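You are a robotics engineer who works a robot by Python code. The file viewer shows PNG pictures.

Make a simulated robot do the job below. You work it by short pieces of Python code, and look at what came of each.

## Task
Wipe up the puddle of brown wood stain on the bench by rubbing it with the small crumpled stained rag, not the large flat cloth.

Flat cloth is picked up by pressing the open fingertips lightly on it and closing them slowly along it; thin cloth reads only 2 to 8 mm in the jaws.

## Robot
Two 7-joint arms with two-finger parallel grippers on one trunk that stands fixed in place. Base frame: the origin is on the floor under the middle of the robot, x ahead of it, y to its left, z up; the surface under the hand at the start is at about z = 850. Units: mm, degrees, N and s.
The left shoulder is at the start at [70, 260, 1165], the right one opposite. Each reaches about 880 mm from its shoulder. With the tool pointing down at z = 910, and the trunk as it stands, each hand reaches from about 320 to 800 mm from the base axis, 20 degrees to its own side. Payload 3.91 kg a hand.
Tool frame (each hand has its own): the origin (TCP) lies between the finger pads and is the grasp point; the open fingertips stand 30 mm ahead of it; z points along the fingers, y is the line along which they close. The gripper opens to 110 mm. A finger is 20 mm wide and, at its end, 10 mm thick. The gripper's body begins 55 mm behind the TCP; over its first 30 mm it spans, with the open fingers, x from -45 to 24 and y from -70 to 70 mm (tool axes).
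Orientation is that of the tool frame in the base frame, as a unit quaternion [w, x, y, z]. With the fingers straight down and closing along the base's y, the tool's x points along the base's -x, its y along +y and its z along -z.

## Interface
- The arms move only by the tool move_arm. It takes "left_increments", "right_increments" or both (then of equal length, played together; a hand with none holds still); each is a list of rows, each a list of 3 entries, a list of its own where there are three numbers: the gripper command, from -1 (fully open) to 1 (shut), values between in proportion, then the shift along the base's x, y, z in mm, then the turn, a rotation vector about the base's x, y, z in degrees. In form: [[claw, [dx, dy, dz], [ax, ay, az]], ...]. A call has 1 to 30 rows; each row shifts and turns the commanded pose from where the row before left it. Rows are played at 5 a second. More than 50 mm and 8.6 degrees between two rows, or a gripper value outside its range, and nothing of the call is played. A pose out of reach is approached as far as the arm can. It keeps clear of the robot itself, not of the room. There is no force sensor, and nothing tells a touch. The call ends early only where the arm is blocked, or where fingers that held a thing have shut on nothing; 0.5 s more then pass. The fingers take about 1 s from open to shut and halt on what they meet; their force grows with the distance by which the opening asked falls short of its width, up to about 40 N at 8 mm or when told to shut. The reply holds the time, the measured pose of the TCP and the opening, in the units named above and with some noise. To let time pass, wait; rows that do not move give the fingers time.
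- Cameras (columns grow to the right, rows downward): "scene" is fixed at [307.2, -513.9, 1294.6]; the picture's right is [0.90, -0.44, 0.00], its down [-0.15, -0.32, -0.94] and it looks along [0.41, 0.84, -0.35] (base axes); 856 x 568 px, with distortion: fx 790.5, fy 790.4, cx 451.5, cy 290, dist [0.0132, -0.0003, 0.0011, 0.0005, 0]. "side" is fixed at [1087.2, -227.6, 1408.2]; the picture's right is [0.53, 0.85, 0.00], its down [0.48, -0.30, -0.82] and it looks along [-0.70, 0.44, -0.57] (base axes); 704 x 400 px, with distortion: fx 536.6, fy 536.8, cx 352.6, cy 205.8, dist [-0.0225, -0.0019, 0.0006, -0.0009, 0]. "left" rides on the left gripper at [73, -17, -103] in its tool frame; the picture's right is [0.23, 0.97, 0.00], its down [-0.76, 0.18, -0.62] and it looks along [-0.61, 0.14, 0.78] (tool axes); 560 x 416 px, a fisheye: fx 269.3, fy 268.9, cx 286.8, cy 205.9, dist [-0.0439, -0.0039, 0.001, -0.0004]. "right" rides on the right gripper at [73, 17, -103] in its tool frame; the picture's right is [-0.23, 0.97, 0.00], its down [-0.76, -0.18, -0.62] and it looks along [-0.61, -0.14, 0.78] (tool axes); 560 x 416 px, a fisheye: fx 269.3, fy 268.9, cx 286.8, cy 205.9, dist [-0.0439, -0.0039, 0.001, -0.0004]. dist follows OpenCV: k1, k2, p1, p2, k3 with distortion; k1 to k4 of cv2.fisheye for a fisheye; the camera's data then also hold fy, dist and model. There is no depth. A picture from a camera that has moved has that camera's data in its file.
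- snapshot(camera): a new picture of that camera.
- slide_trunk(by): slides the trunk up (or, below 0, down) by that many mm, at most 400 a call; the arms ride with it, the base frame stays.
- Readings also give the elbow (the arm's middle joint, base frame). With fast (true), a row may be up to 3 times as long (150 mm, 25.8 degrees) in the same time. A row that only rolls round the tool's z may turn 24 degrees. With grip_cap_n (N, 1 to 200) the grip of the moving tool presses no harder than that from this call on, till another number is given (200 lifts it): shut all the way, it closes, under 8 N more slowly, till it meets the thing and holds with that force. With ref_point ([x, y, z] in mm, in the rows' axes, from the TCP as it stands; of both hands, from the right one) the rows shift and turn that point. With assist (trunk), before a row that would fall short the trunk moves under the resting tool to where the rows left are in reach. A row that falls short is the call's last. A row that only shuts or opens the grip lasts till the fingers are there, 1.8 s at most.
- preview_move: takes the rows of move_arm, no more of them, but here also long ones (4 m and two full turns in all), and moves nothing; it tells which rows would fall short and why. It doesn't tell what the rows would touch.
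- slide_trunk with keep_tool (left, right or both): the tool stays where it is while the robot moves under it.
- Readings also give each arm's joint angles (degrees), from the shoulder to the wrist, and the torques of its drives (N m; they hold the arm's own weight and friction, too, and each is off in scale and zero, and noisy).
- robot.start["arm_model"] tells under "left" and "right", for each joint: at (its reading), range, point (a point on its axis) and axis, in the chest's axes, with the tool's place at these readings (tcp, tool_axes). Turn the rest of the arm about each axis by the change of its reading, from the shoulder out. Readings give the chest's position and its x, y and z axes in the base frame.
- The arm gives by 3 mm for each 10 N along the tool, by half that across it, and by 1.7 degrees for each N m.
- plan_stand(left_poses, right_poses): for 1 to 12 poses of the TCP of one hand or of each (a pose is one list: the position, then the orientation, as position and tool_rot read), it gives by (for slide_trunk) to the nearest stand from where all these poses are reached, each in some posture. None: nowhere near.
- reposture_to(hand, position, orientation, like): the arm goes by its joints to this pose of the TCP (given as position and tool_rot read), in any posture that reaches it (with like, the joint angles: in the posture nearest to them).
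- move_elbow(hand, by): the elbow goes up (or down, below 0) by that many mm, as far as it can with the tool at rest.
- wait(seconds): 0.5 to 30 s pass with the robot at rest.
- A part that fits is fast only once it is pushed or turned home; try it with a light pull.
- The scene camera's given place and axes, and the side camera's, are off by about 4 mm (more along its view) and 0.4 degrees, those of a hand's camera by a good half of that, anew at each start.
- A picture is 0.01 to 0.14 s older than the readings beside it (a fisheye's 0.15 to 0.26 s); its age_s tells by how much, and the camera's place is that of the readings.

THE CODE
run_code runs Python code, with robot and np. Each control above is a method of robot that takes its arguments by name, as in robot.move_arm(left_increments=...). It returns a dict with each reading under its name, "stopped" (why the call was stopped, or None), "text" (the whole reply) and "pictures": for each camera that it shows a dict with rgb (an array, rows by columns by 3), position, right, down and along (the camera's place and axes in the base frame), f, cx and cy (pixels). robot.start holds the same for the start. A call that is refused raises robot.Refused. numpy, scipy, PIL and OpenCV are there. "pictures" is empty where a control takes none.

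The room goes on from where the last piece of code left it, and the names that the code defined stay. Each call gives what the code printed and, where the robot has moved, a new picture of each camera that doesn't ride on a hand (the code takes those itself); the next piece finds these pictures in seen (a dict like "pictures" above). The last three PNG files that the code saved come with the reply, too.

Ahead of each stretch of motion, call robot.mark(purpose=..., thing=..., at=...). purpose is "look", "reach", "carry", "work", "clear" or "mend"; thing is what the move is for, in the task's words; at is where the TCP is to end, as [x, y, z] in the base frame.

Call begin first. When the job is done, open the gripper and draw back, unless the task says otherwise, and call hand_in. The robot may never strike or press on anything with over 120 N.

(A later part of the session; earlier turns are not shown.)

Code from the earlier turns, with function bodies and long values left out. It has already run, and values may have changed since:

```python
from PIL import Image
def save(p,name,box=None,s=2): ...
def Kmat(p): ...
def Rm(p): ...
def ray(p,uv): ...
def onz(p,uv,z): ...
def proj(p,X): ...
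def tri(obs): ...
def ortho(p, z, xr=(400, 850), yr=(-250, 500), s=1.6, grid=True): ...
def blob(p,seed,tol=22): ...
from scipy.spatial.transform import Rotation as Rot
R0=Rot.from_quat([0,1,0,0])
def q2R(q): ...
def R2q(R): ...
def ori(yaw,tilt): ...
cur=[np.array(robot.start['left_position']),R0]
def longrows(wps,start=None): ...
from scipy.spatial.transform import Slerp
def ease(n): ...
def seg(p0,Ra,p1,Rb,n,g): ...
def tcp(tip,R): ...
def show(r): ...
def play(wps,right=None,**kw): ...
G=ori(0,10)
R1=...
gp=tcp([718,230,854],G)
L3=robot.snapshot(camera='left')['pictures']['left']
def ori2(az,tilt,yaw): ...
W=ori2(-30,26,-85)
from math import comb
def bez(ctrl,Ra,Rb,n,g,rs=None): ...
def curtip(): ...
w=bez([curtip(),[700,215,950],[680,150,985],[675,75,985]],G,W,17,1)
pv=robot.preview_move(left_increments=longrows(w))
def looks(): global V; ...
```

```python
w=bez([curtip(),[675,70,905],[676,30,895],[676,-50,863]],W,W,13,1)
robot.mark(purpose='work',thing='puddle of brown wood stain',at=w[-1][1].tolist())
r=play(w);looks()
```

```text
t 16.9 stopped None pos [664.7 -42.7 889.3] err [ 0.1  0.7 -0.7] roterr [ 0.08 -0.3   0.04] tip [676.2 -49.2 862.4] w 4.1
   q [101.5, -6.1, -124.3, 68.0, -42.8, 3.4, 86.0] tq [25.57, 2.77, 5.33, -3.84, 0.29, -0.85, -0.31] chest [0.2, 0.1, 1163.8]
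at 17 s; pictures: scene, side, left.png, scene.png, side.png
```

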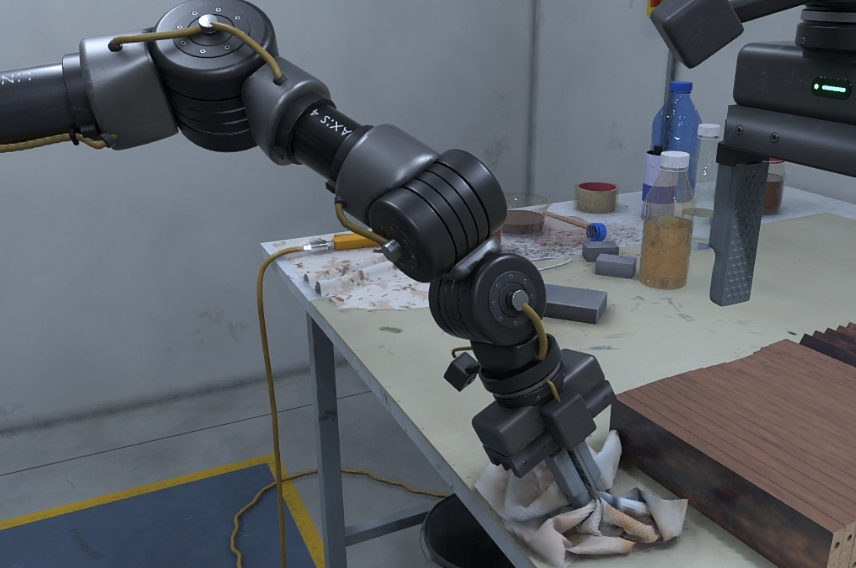

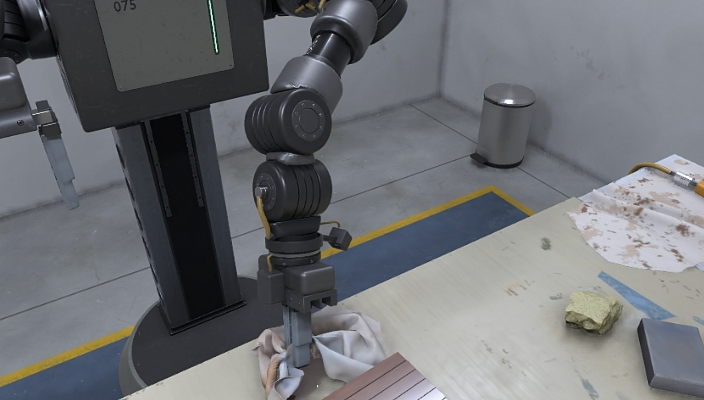

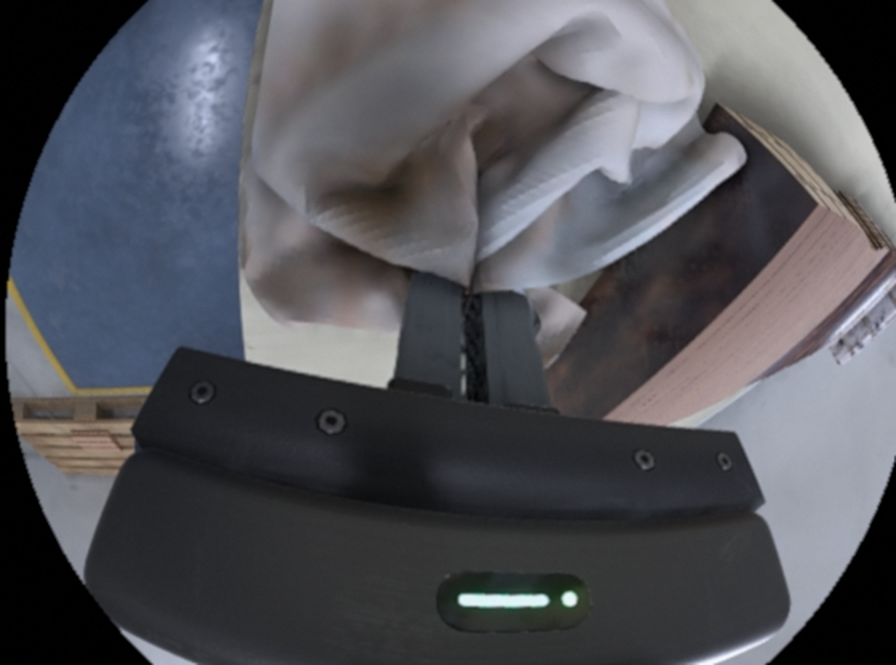

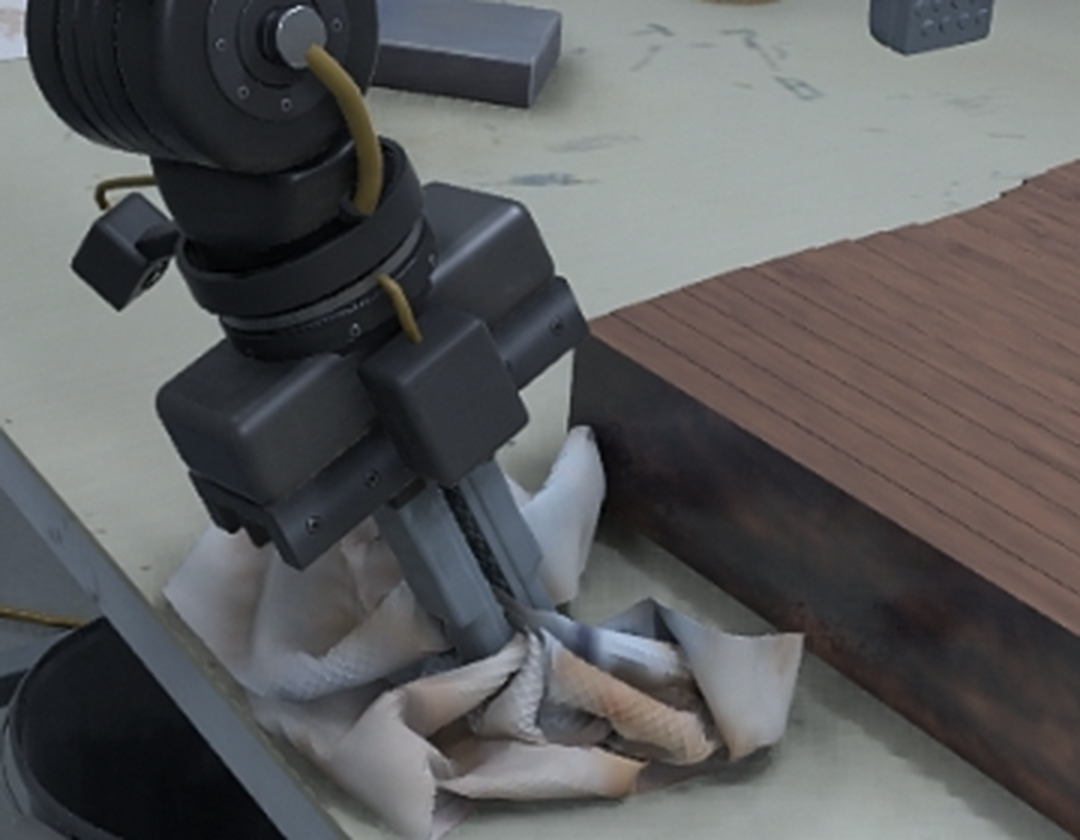

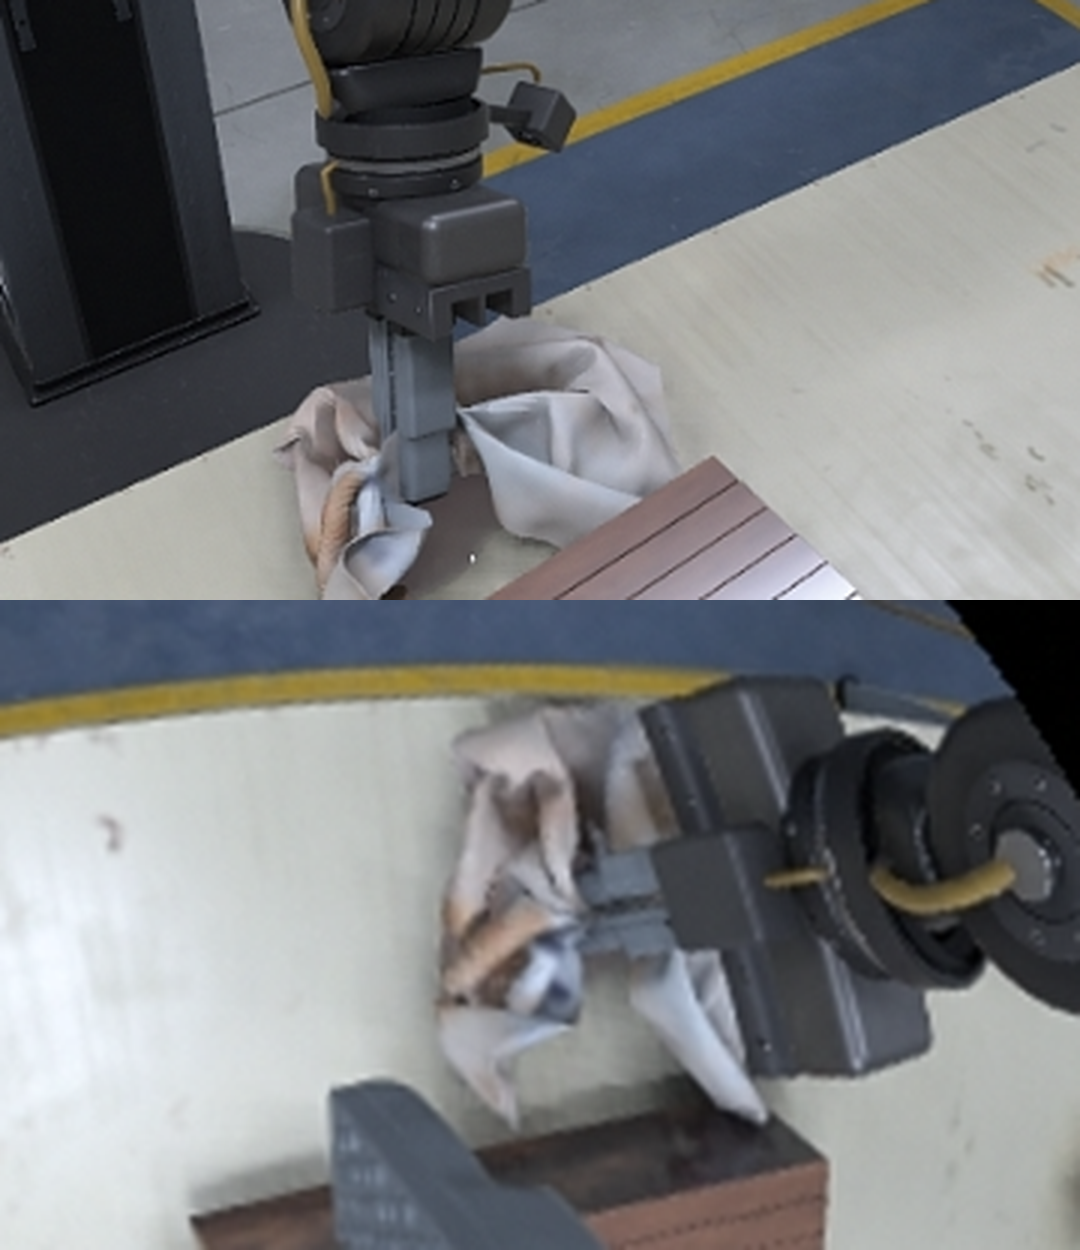

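```python
w=bez([curtip(),[677,-58,857],[680,-85,857.5],[684,-105,857.5]],W,W,5,1)
robot.mark(purpose='work',thing='puddle of brown wood stain',at=w[-1][1].tolist())
r=play(w);looks()
```

```text
t 18.3 stopped None pos [672.4 -97.5 884.7] err [-0.2  0.9  0.2] roterr [ 0.04 -0.1   0.26] tip [ 683.9 -104.   857.8] w 4.1
   q [98.1, -15.7, -124.6, 52.9, -44.8, 8.8, 84.0] tq [23.41, 2.28, 3.77, -3.91, 0.38, -0.67, -0.3] chest [-0.1, 0.1, 1163.8]
at 18 s; pictures: scene, side, left.png, scene.png, side.png
```

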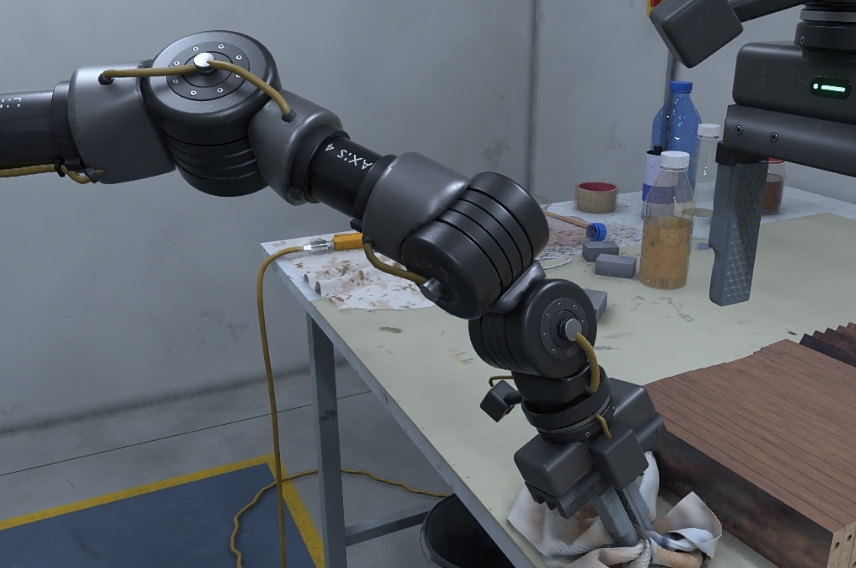

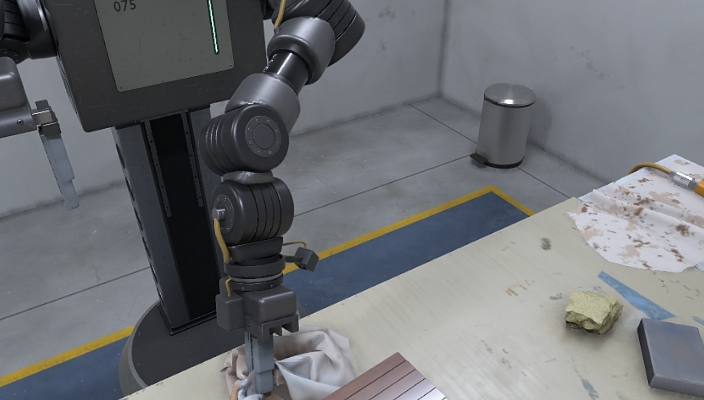

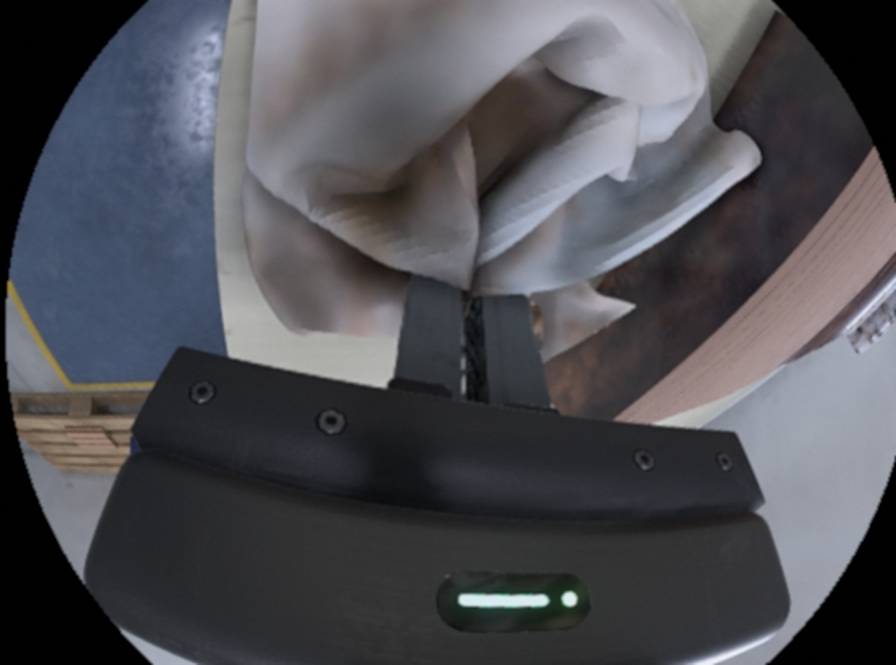

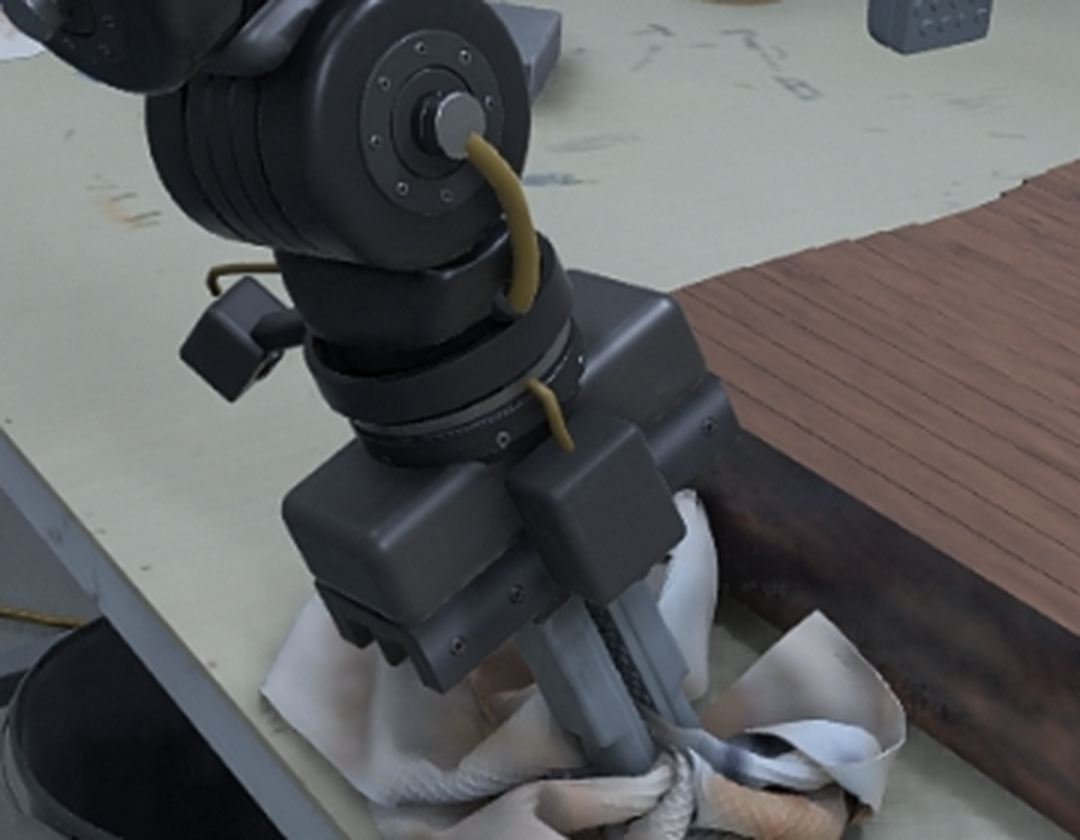

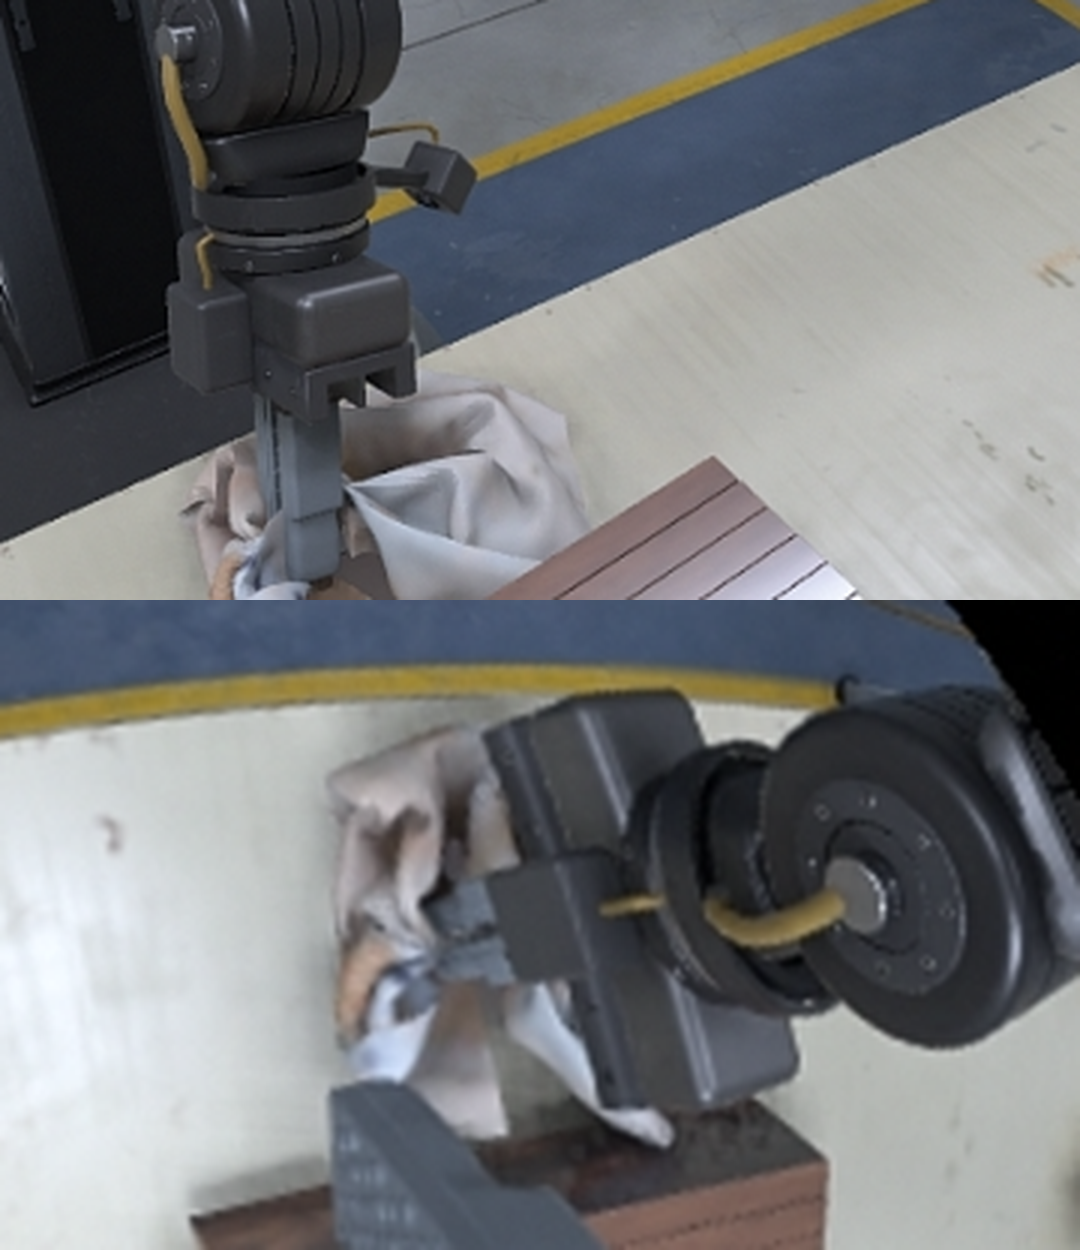

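```python
def serp(start,ends,lanes,z,n=5,R=None,nl=None):
    # strokes along y with rounded changes of lane
    out=[];y0=start[1]
    for i,(y1,x) in enumerate(zip(ends,lanes)):
        m=n if (i<len(ends)-1 or nl is None) else nl
        xp=start[0] if i==0 else (lanes[i-1]+x)/2
        xn=(lanes[i+1]+x)/2 if i+1<len(lanes) else x
        for k,s in enumerate(ease(m)):
            xx=xn if k==m-1 else (x+0.15*(xp-x) if k==0 else x)
            out.append((1,tcp([xx,y0+(y1-y0)*s,z],R),R))
        y0=y1
    return out
w=serp(curtip(),[0,-108,5,-108,60],[712,698,684,670,657],856.5,5,W,7)
pv=robot.preview_move(left_increments=longrows(w));print(pv['text'])
if 'every row' in pv['text']:
    robot.mark(purpose='work',thing='puddle of brown wood stain',at=w[-1][1].tolist())
    r=play(w);looks()
```

```text
every row is in reach
t 24.0 stopped None pos [646.8  66.9 884. ] err [1.2 0.3 0.5] roterr [-0.11 -0.13  0.15] tip [658.3  60.3 857.1] w 4.1
   q [100.1, 12.4, -117.9, 85.1, -46.3, -6.2, 79.1] tq [24.57, 2.18, 5.22, -2.61, -0.12, -0.67, -0.35] chest [-0.1, 0.3, 1164.8]
at 24 s; pictures: scene, side, left.png, scene.png, side.png
```

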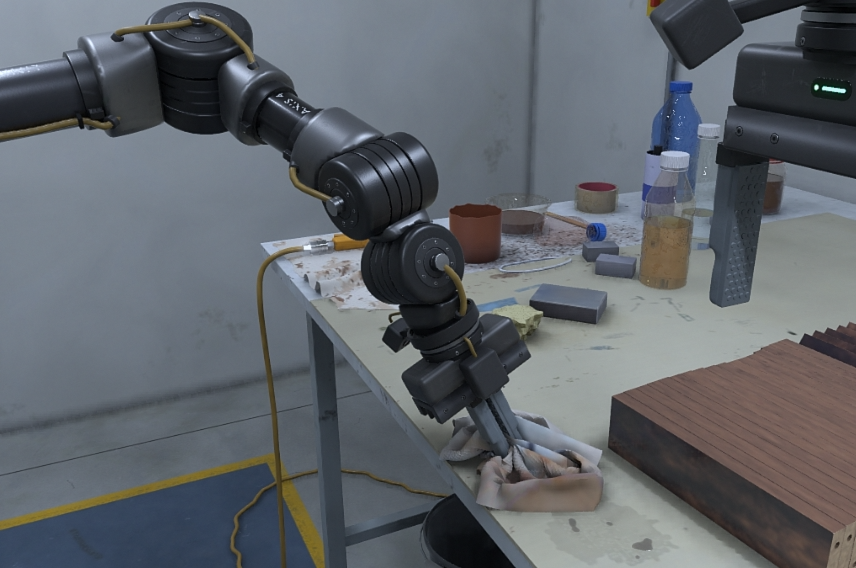

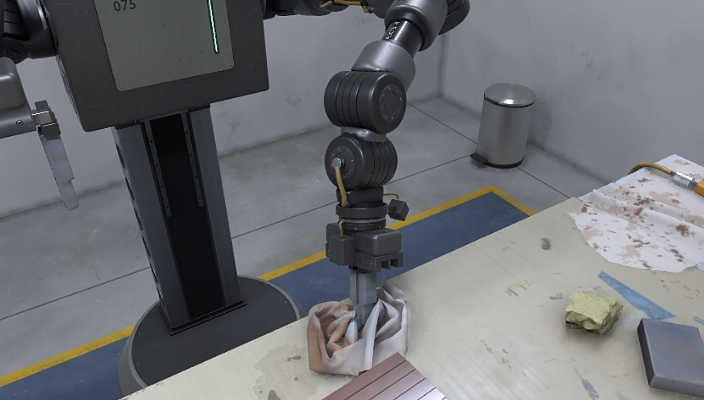

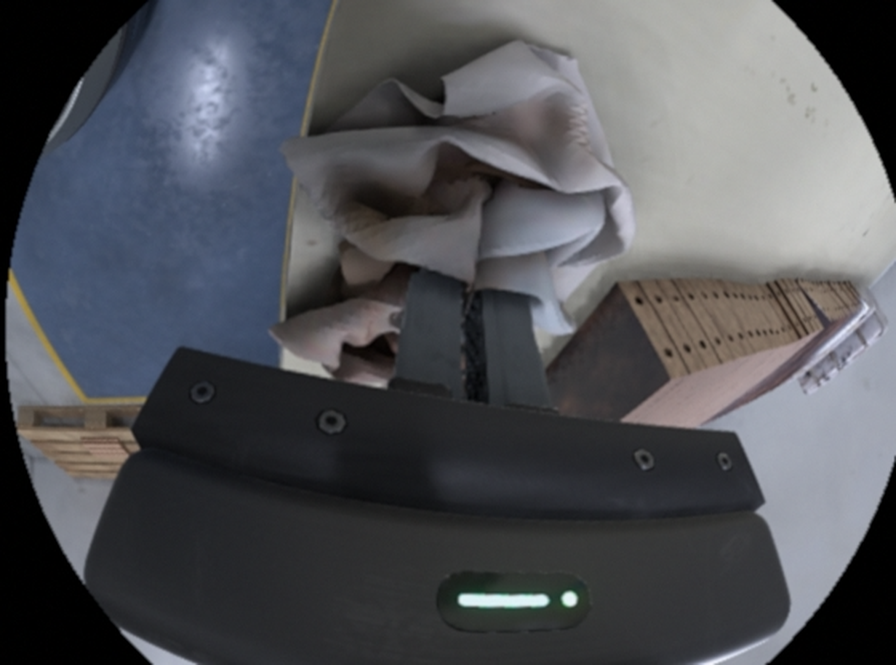

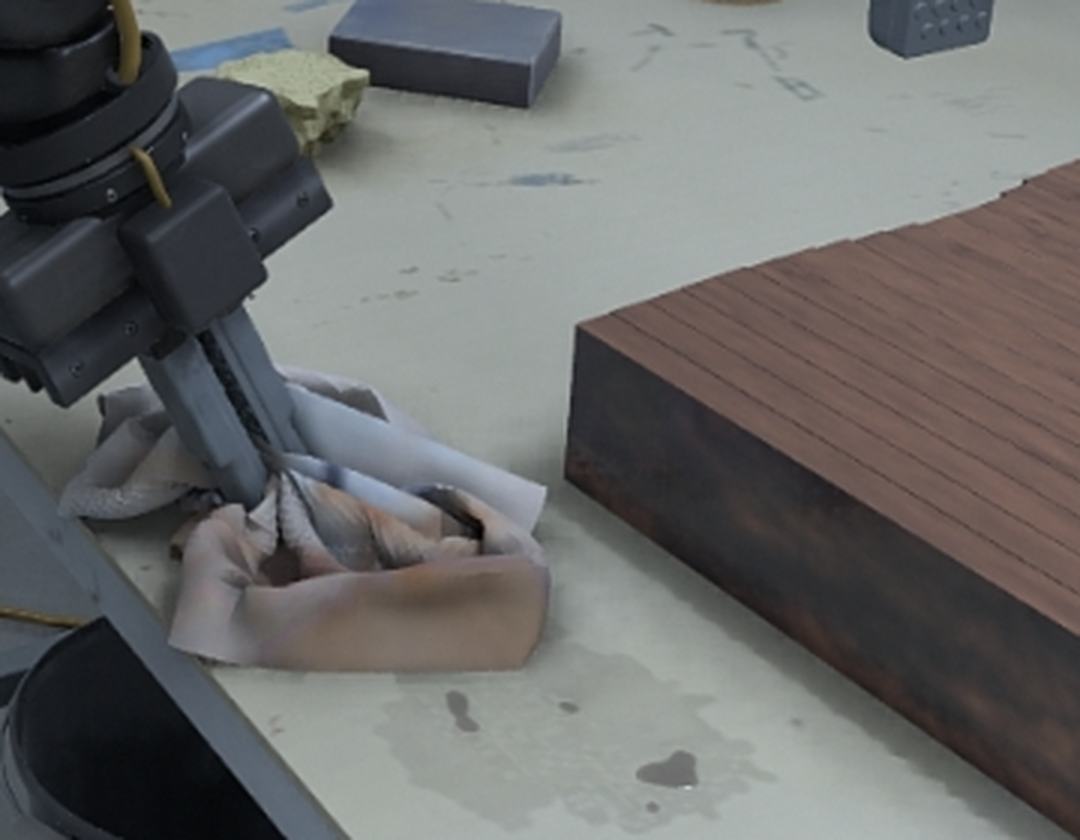

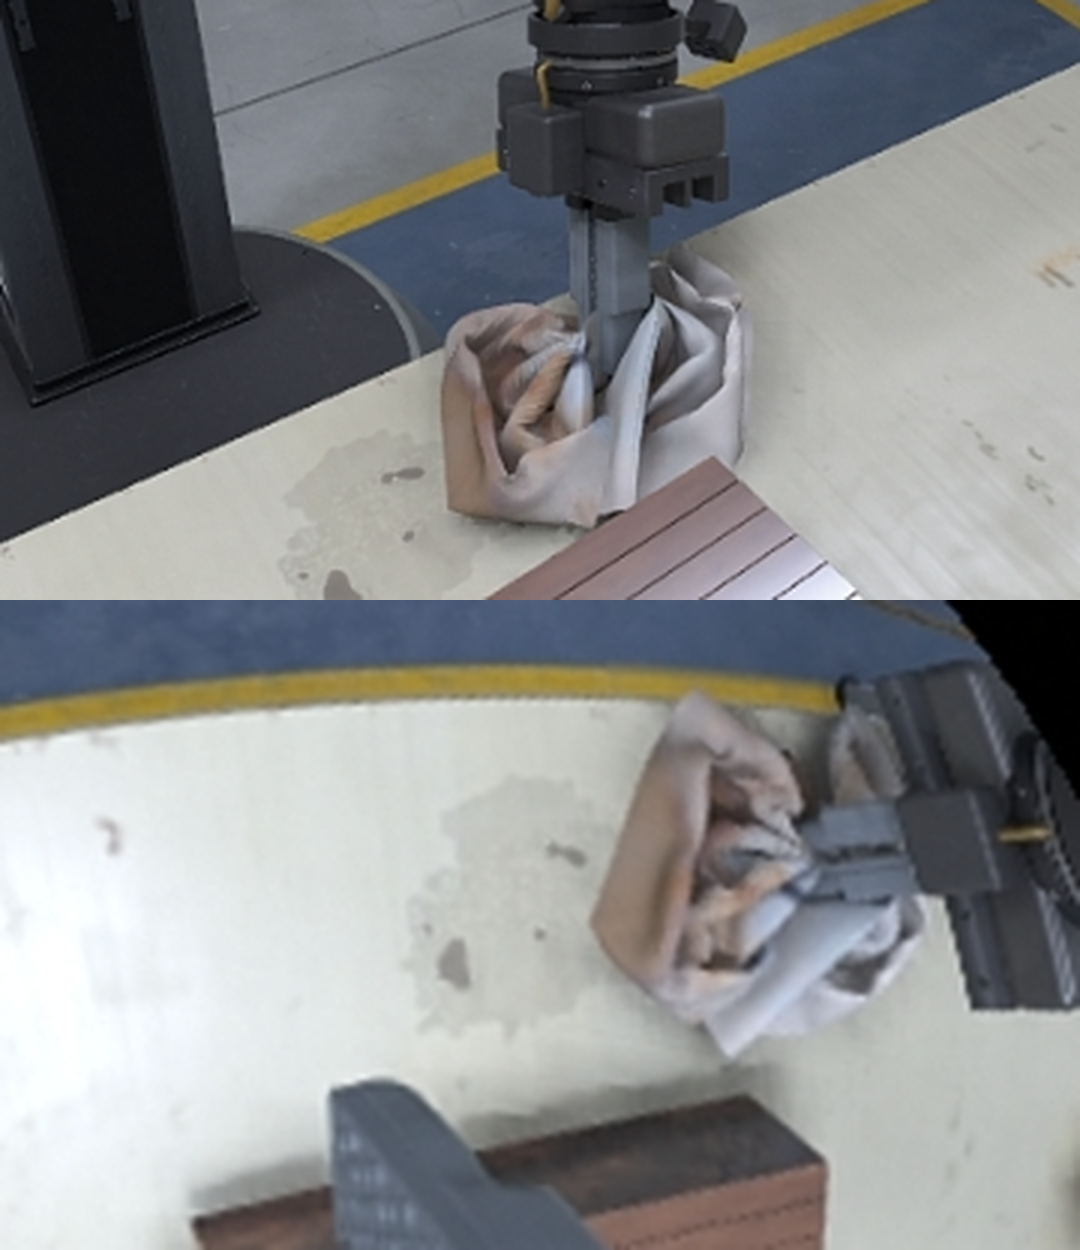

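```python
def fixscene(p):
    q=dict(p);Rc=Rot.from_rotvec(np.array(p['right'])*np.radians(-0.62))
    for k in ['down','along']: q[k]=Rc.apply(p[k])
    return q
def maps():
    ims=[ortho(p,851,(590,790),(-170,130),2.6) for p in [fixscene(V['scene']),V['right'],V['side'],R1]]
    Image.fromarray(np.vstack([np.hstack(ims[:2]),np.hstack(ims[2:])])).save('m.png')
maps()
```

```text
at 24 s; pictures: m.png
```

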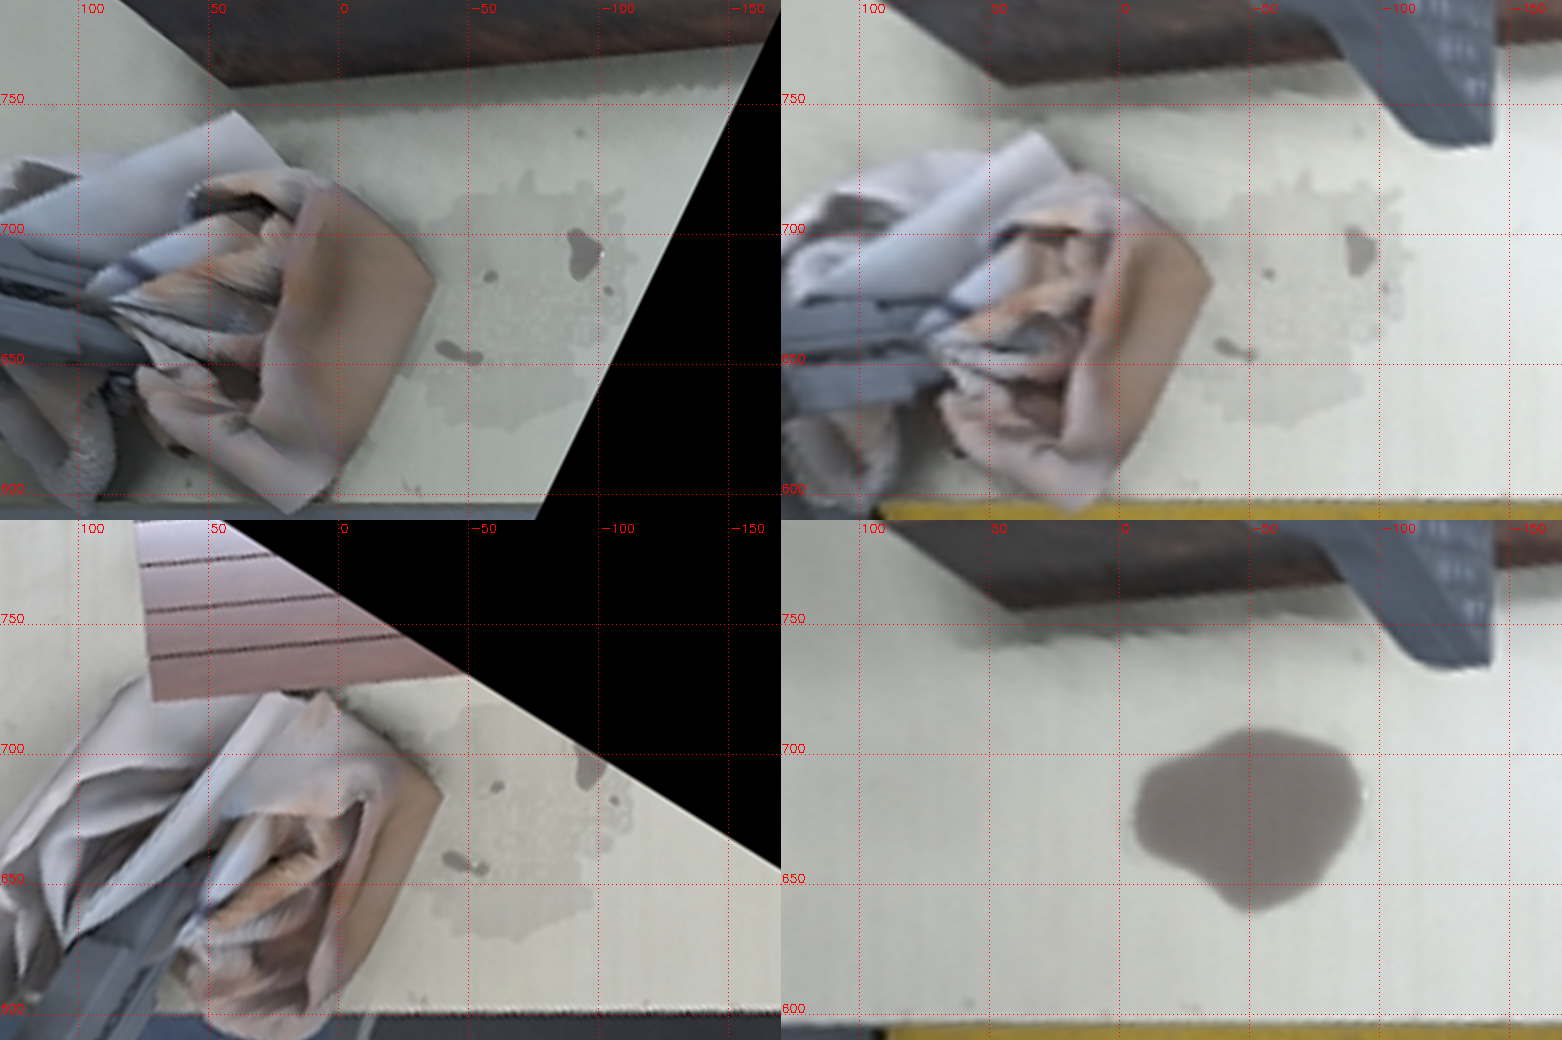

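```python
def serp2(start,ends,lanes,z,ns,R):
    out=[];y0=start[1]
    for i,(y1,x,m) in enumerate(zip(ends,lanes,ns)):
        xp=start[0] if i==0 else (lanes[i-1]+x)/2
        xn=(lanes[i+1]+x)/2 if i+1<len(lanes) else x
        for k,s in enumerate(ease(m)):
            xx=xn if k==m-1 else (x+0.2*(xp-x) if k==0 else x)
            out.append([xx,y0+(y1-y0)*s,z])
        y0=y1
    return np.array(out)
T=serp2(curtip(),[-118,12,-126,12,-124,115],[645,658,671,684,697,710],856,[8,7,7,7,7,11],W)
# last stroke swings back from the block's corner
k=np.arange(len(T))>=36
T[k,0]-=np.clip((T[k,1]+15)/70,0,1)*28
w=[(1,tcp(t,W),W) for t in T]
pv=robot.preview_move(left_increments=longrows(w[1::2]));print(pv['text'])
if 'every row' in pv['text']:
    robot.mark(purpose='work',thing='puddle of brown wood stain',at=w[-1][1].tolist())
    r=play(w[:22])
    if r['stopped'] is None and r['left_grip_width']>1.5: r=play(w[22:])
    looks();maps()
```

```text
every row is in reach
t 28.8 stopped None pos [ 666.9 -117.2  885.6] err [0.8 2.2 2.6] roterr [ 0.2  -0.12  0.21] tip [ 678.4 -123.6  858.6] w 4.1
   q [95.0, -18.0, -118.3, 47.1, -50.3, 6.2, 78.5] tq [21.89, 1.9, 3.31, -3.11, 0.56, -0.59, -0.29] chest [-1.8, 0.5, 1164.6]
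t 34.2 stopped None pos [671.3 121.2 884.9] err [ 0.7 -0.4  1.9] roterr [-0.11 -0.13  0.15] tip [682.8 114.6 858. ] w 4.1
   q [100.4, 17.7, -120.1, 82.3, -43.3, -2.3, 72.3] tq [24.11, 1.99, 4.41, -2.55, -0.29, -0.55, -0.39] chest [0.2, -0.3, 1165.1]
at 34 s; pictures: scene, side, scene.png, side.png, m.png
```

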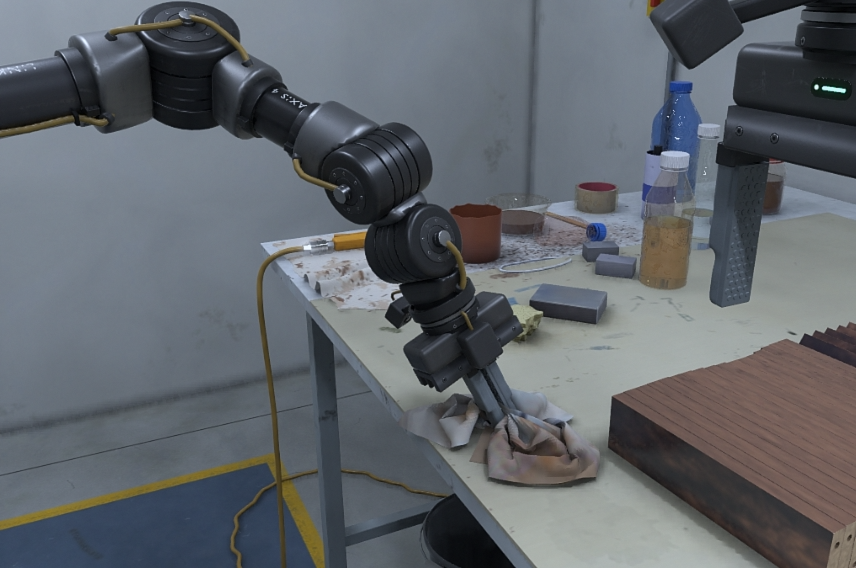

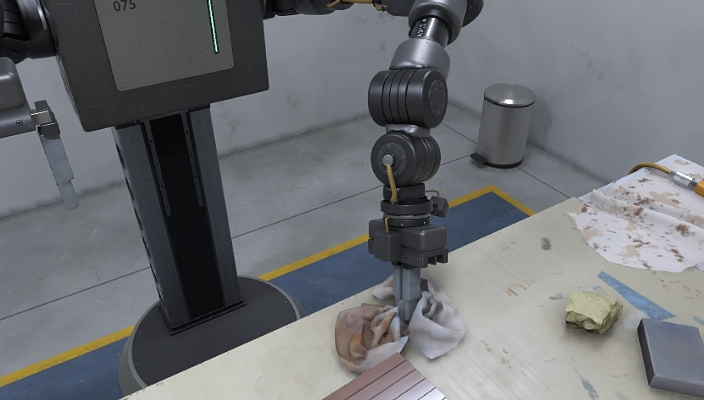

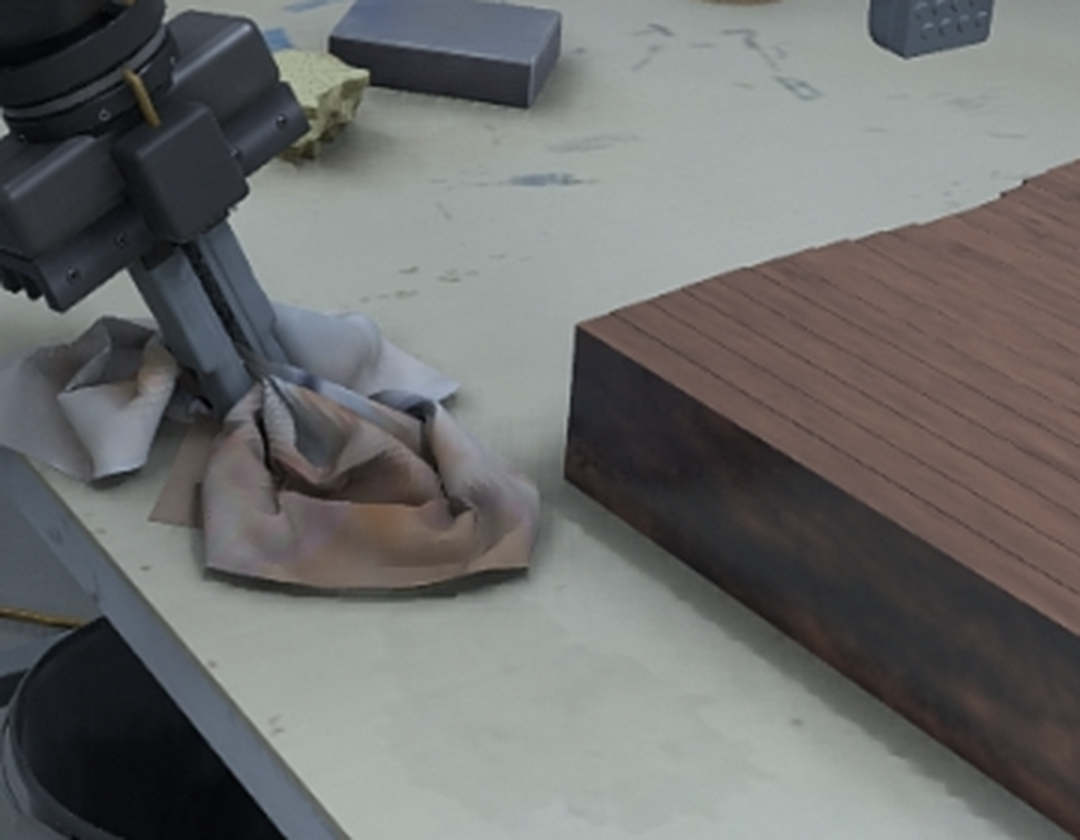

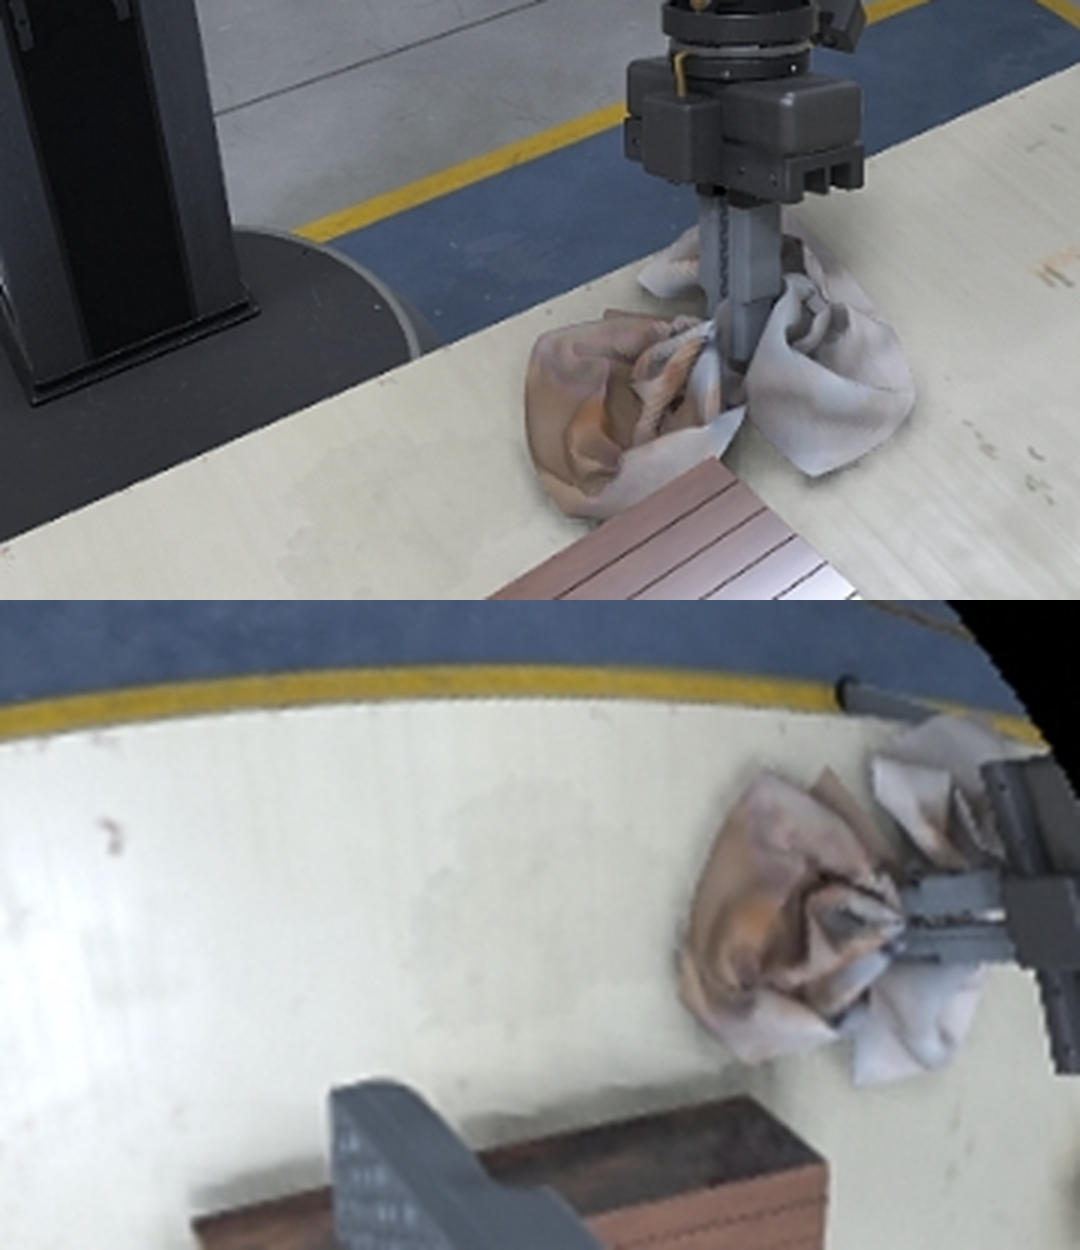

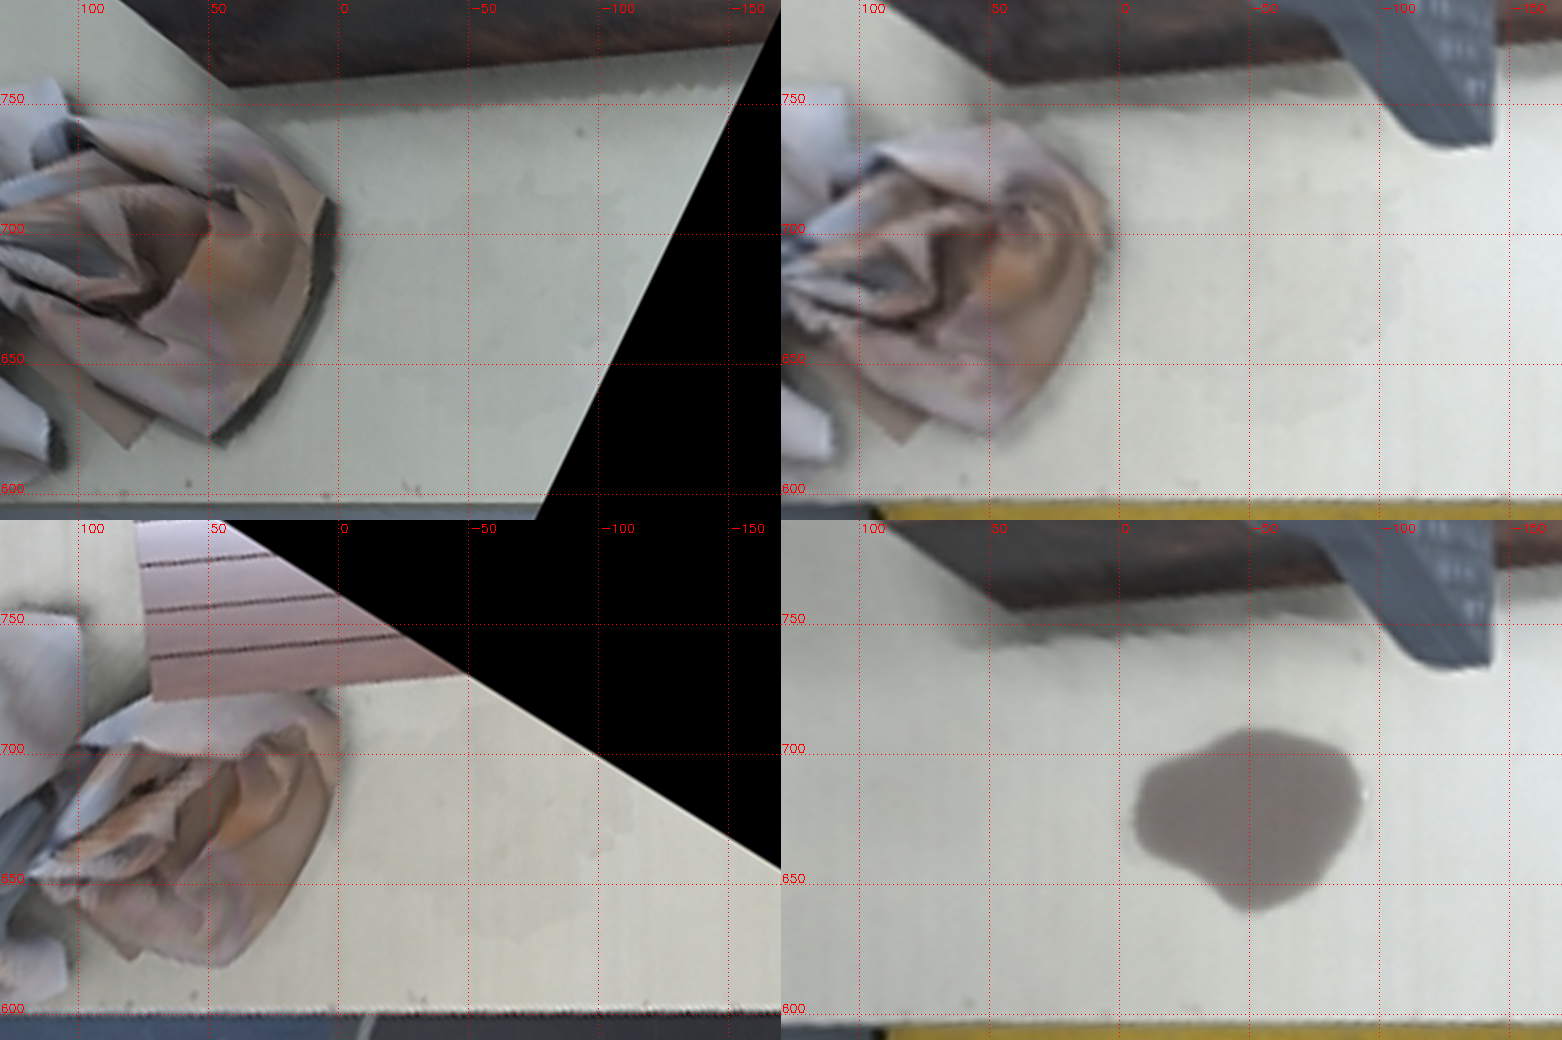

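```python
import time
def avg(c,n=4):
    rs=[robot.snapshot(camera=c) for _ in range(n)];ps=[x['pictures'][c] for x in rs]
    p=dict(ps[0]);p['rgb']=np.mean([x['rgb'] for x in ps],0).astype(np.float32);return p,rs[-1].get('time_s')
def film():
    out=[]
    for c in ['scene','right']:
        p,t=avg(c)
        if c=='scene': p=fixscene(p)
        o=ortho(p,851,(590,790),(-170,130),2.6,False)
        def m(x0,x1,y0,y1): return o[int((790-x1)*2.6):int((790-x0)*2.6),int((130-y1)*2.6):int((130-y0)*2.6)].mean((0,1))
        a=m(645,705,-75,-45);b=(m(608,620,-75,-45)+m(728,738,-75,-45))/2
        print(c,t,(a/b).round(3))
        out.append(np.clip((o/b-1)*900+150,0,255).astype(np.uint8))
    return np.hstack(out)
f1=film()
time.sleep(2.7)
f2=film()
Image.fromarray(np.vstack([f1,f2])).save('film.png')
```

```text
scene None [1.009 1.009 1.009]
right None [0.995 0.995 0.995]
scene None [1.009 1.009 1.009]
right None [0.995 0.995 0.995]
at 34 s; pictures: film.png
```

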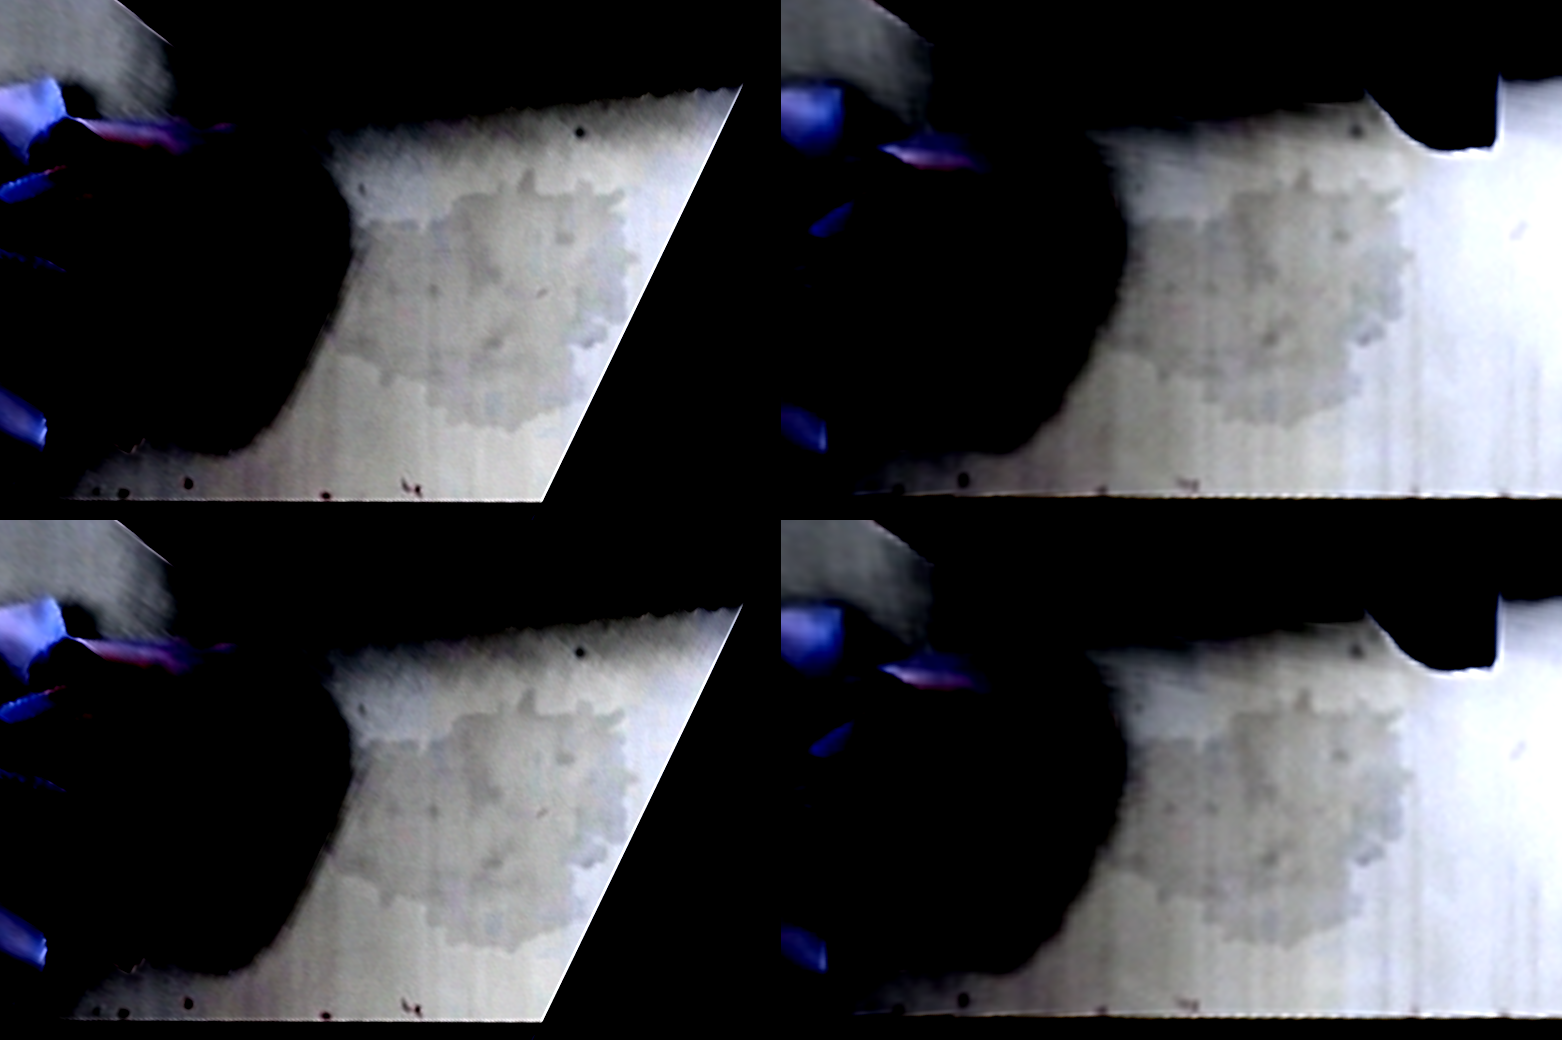

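```python
r=robot.wait(seconds=3);show(r)
f2=film()
Image.fromarray(np.vstack([f1,f2])).save('film.png')
```

```text
t 37.2 stopped None pos [671.2 121.3 885. ] err [ 0.6 -0.3  2. ] roterr [-0.11 -0.13  0.15] tip [682.7 114.7 858.1] w 4.1
   q [100.4, 17.6, -120.2, 82.3, -43.3, -2.3, 72.3] tq [23.47, 1.98, 4.55, -2.69, -0.29, -0.62, -0.44] chest [0.1, -0.4, 1165.1]
scene None [1.018 1.018 1.018]
right None [1.004 1.004 1.004]
at 37 s; pictures: scene, side, film.png
```

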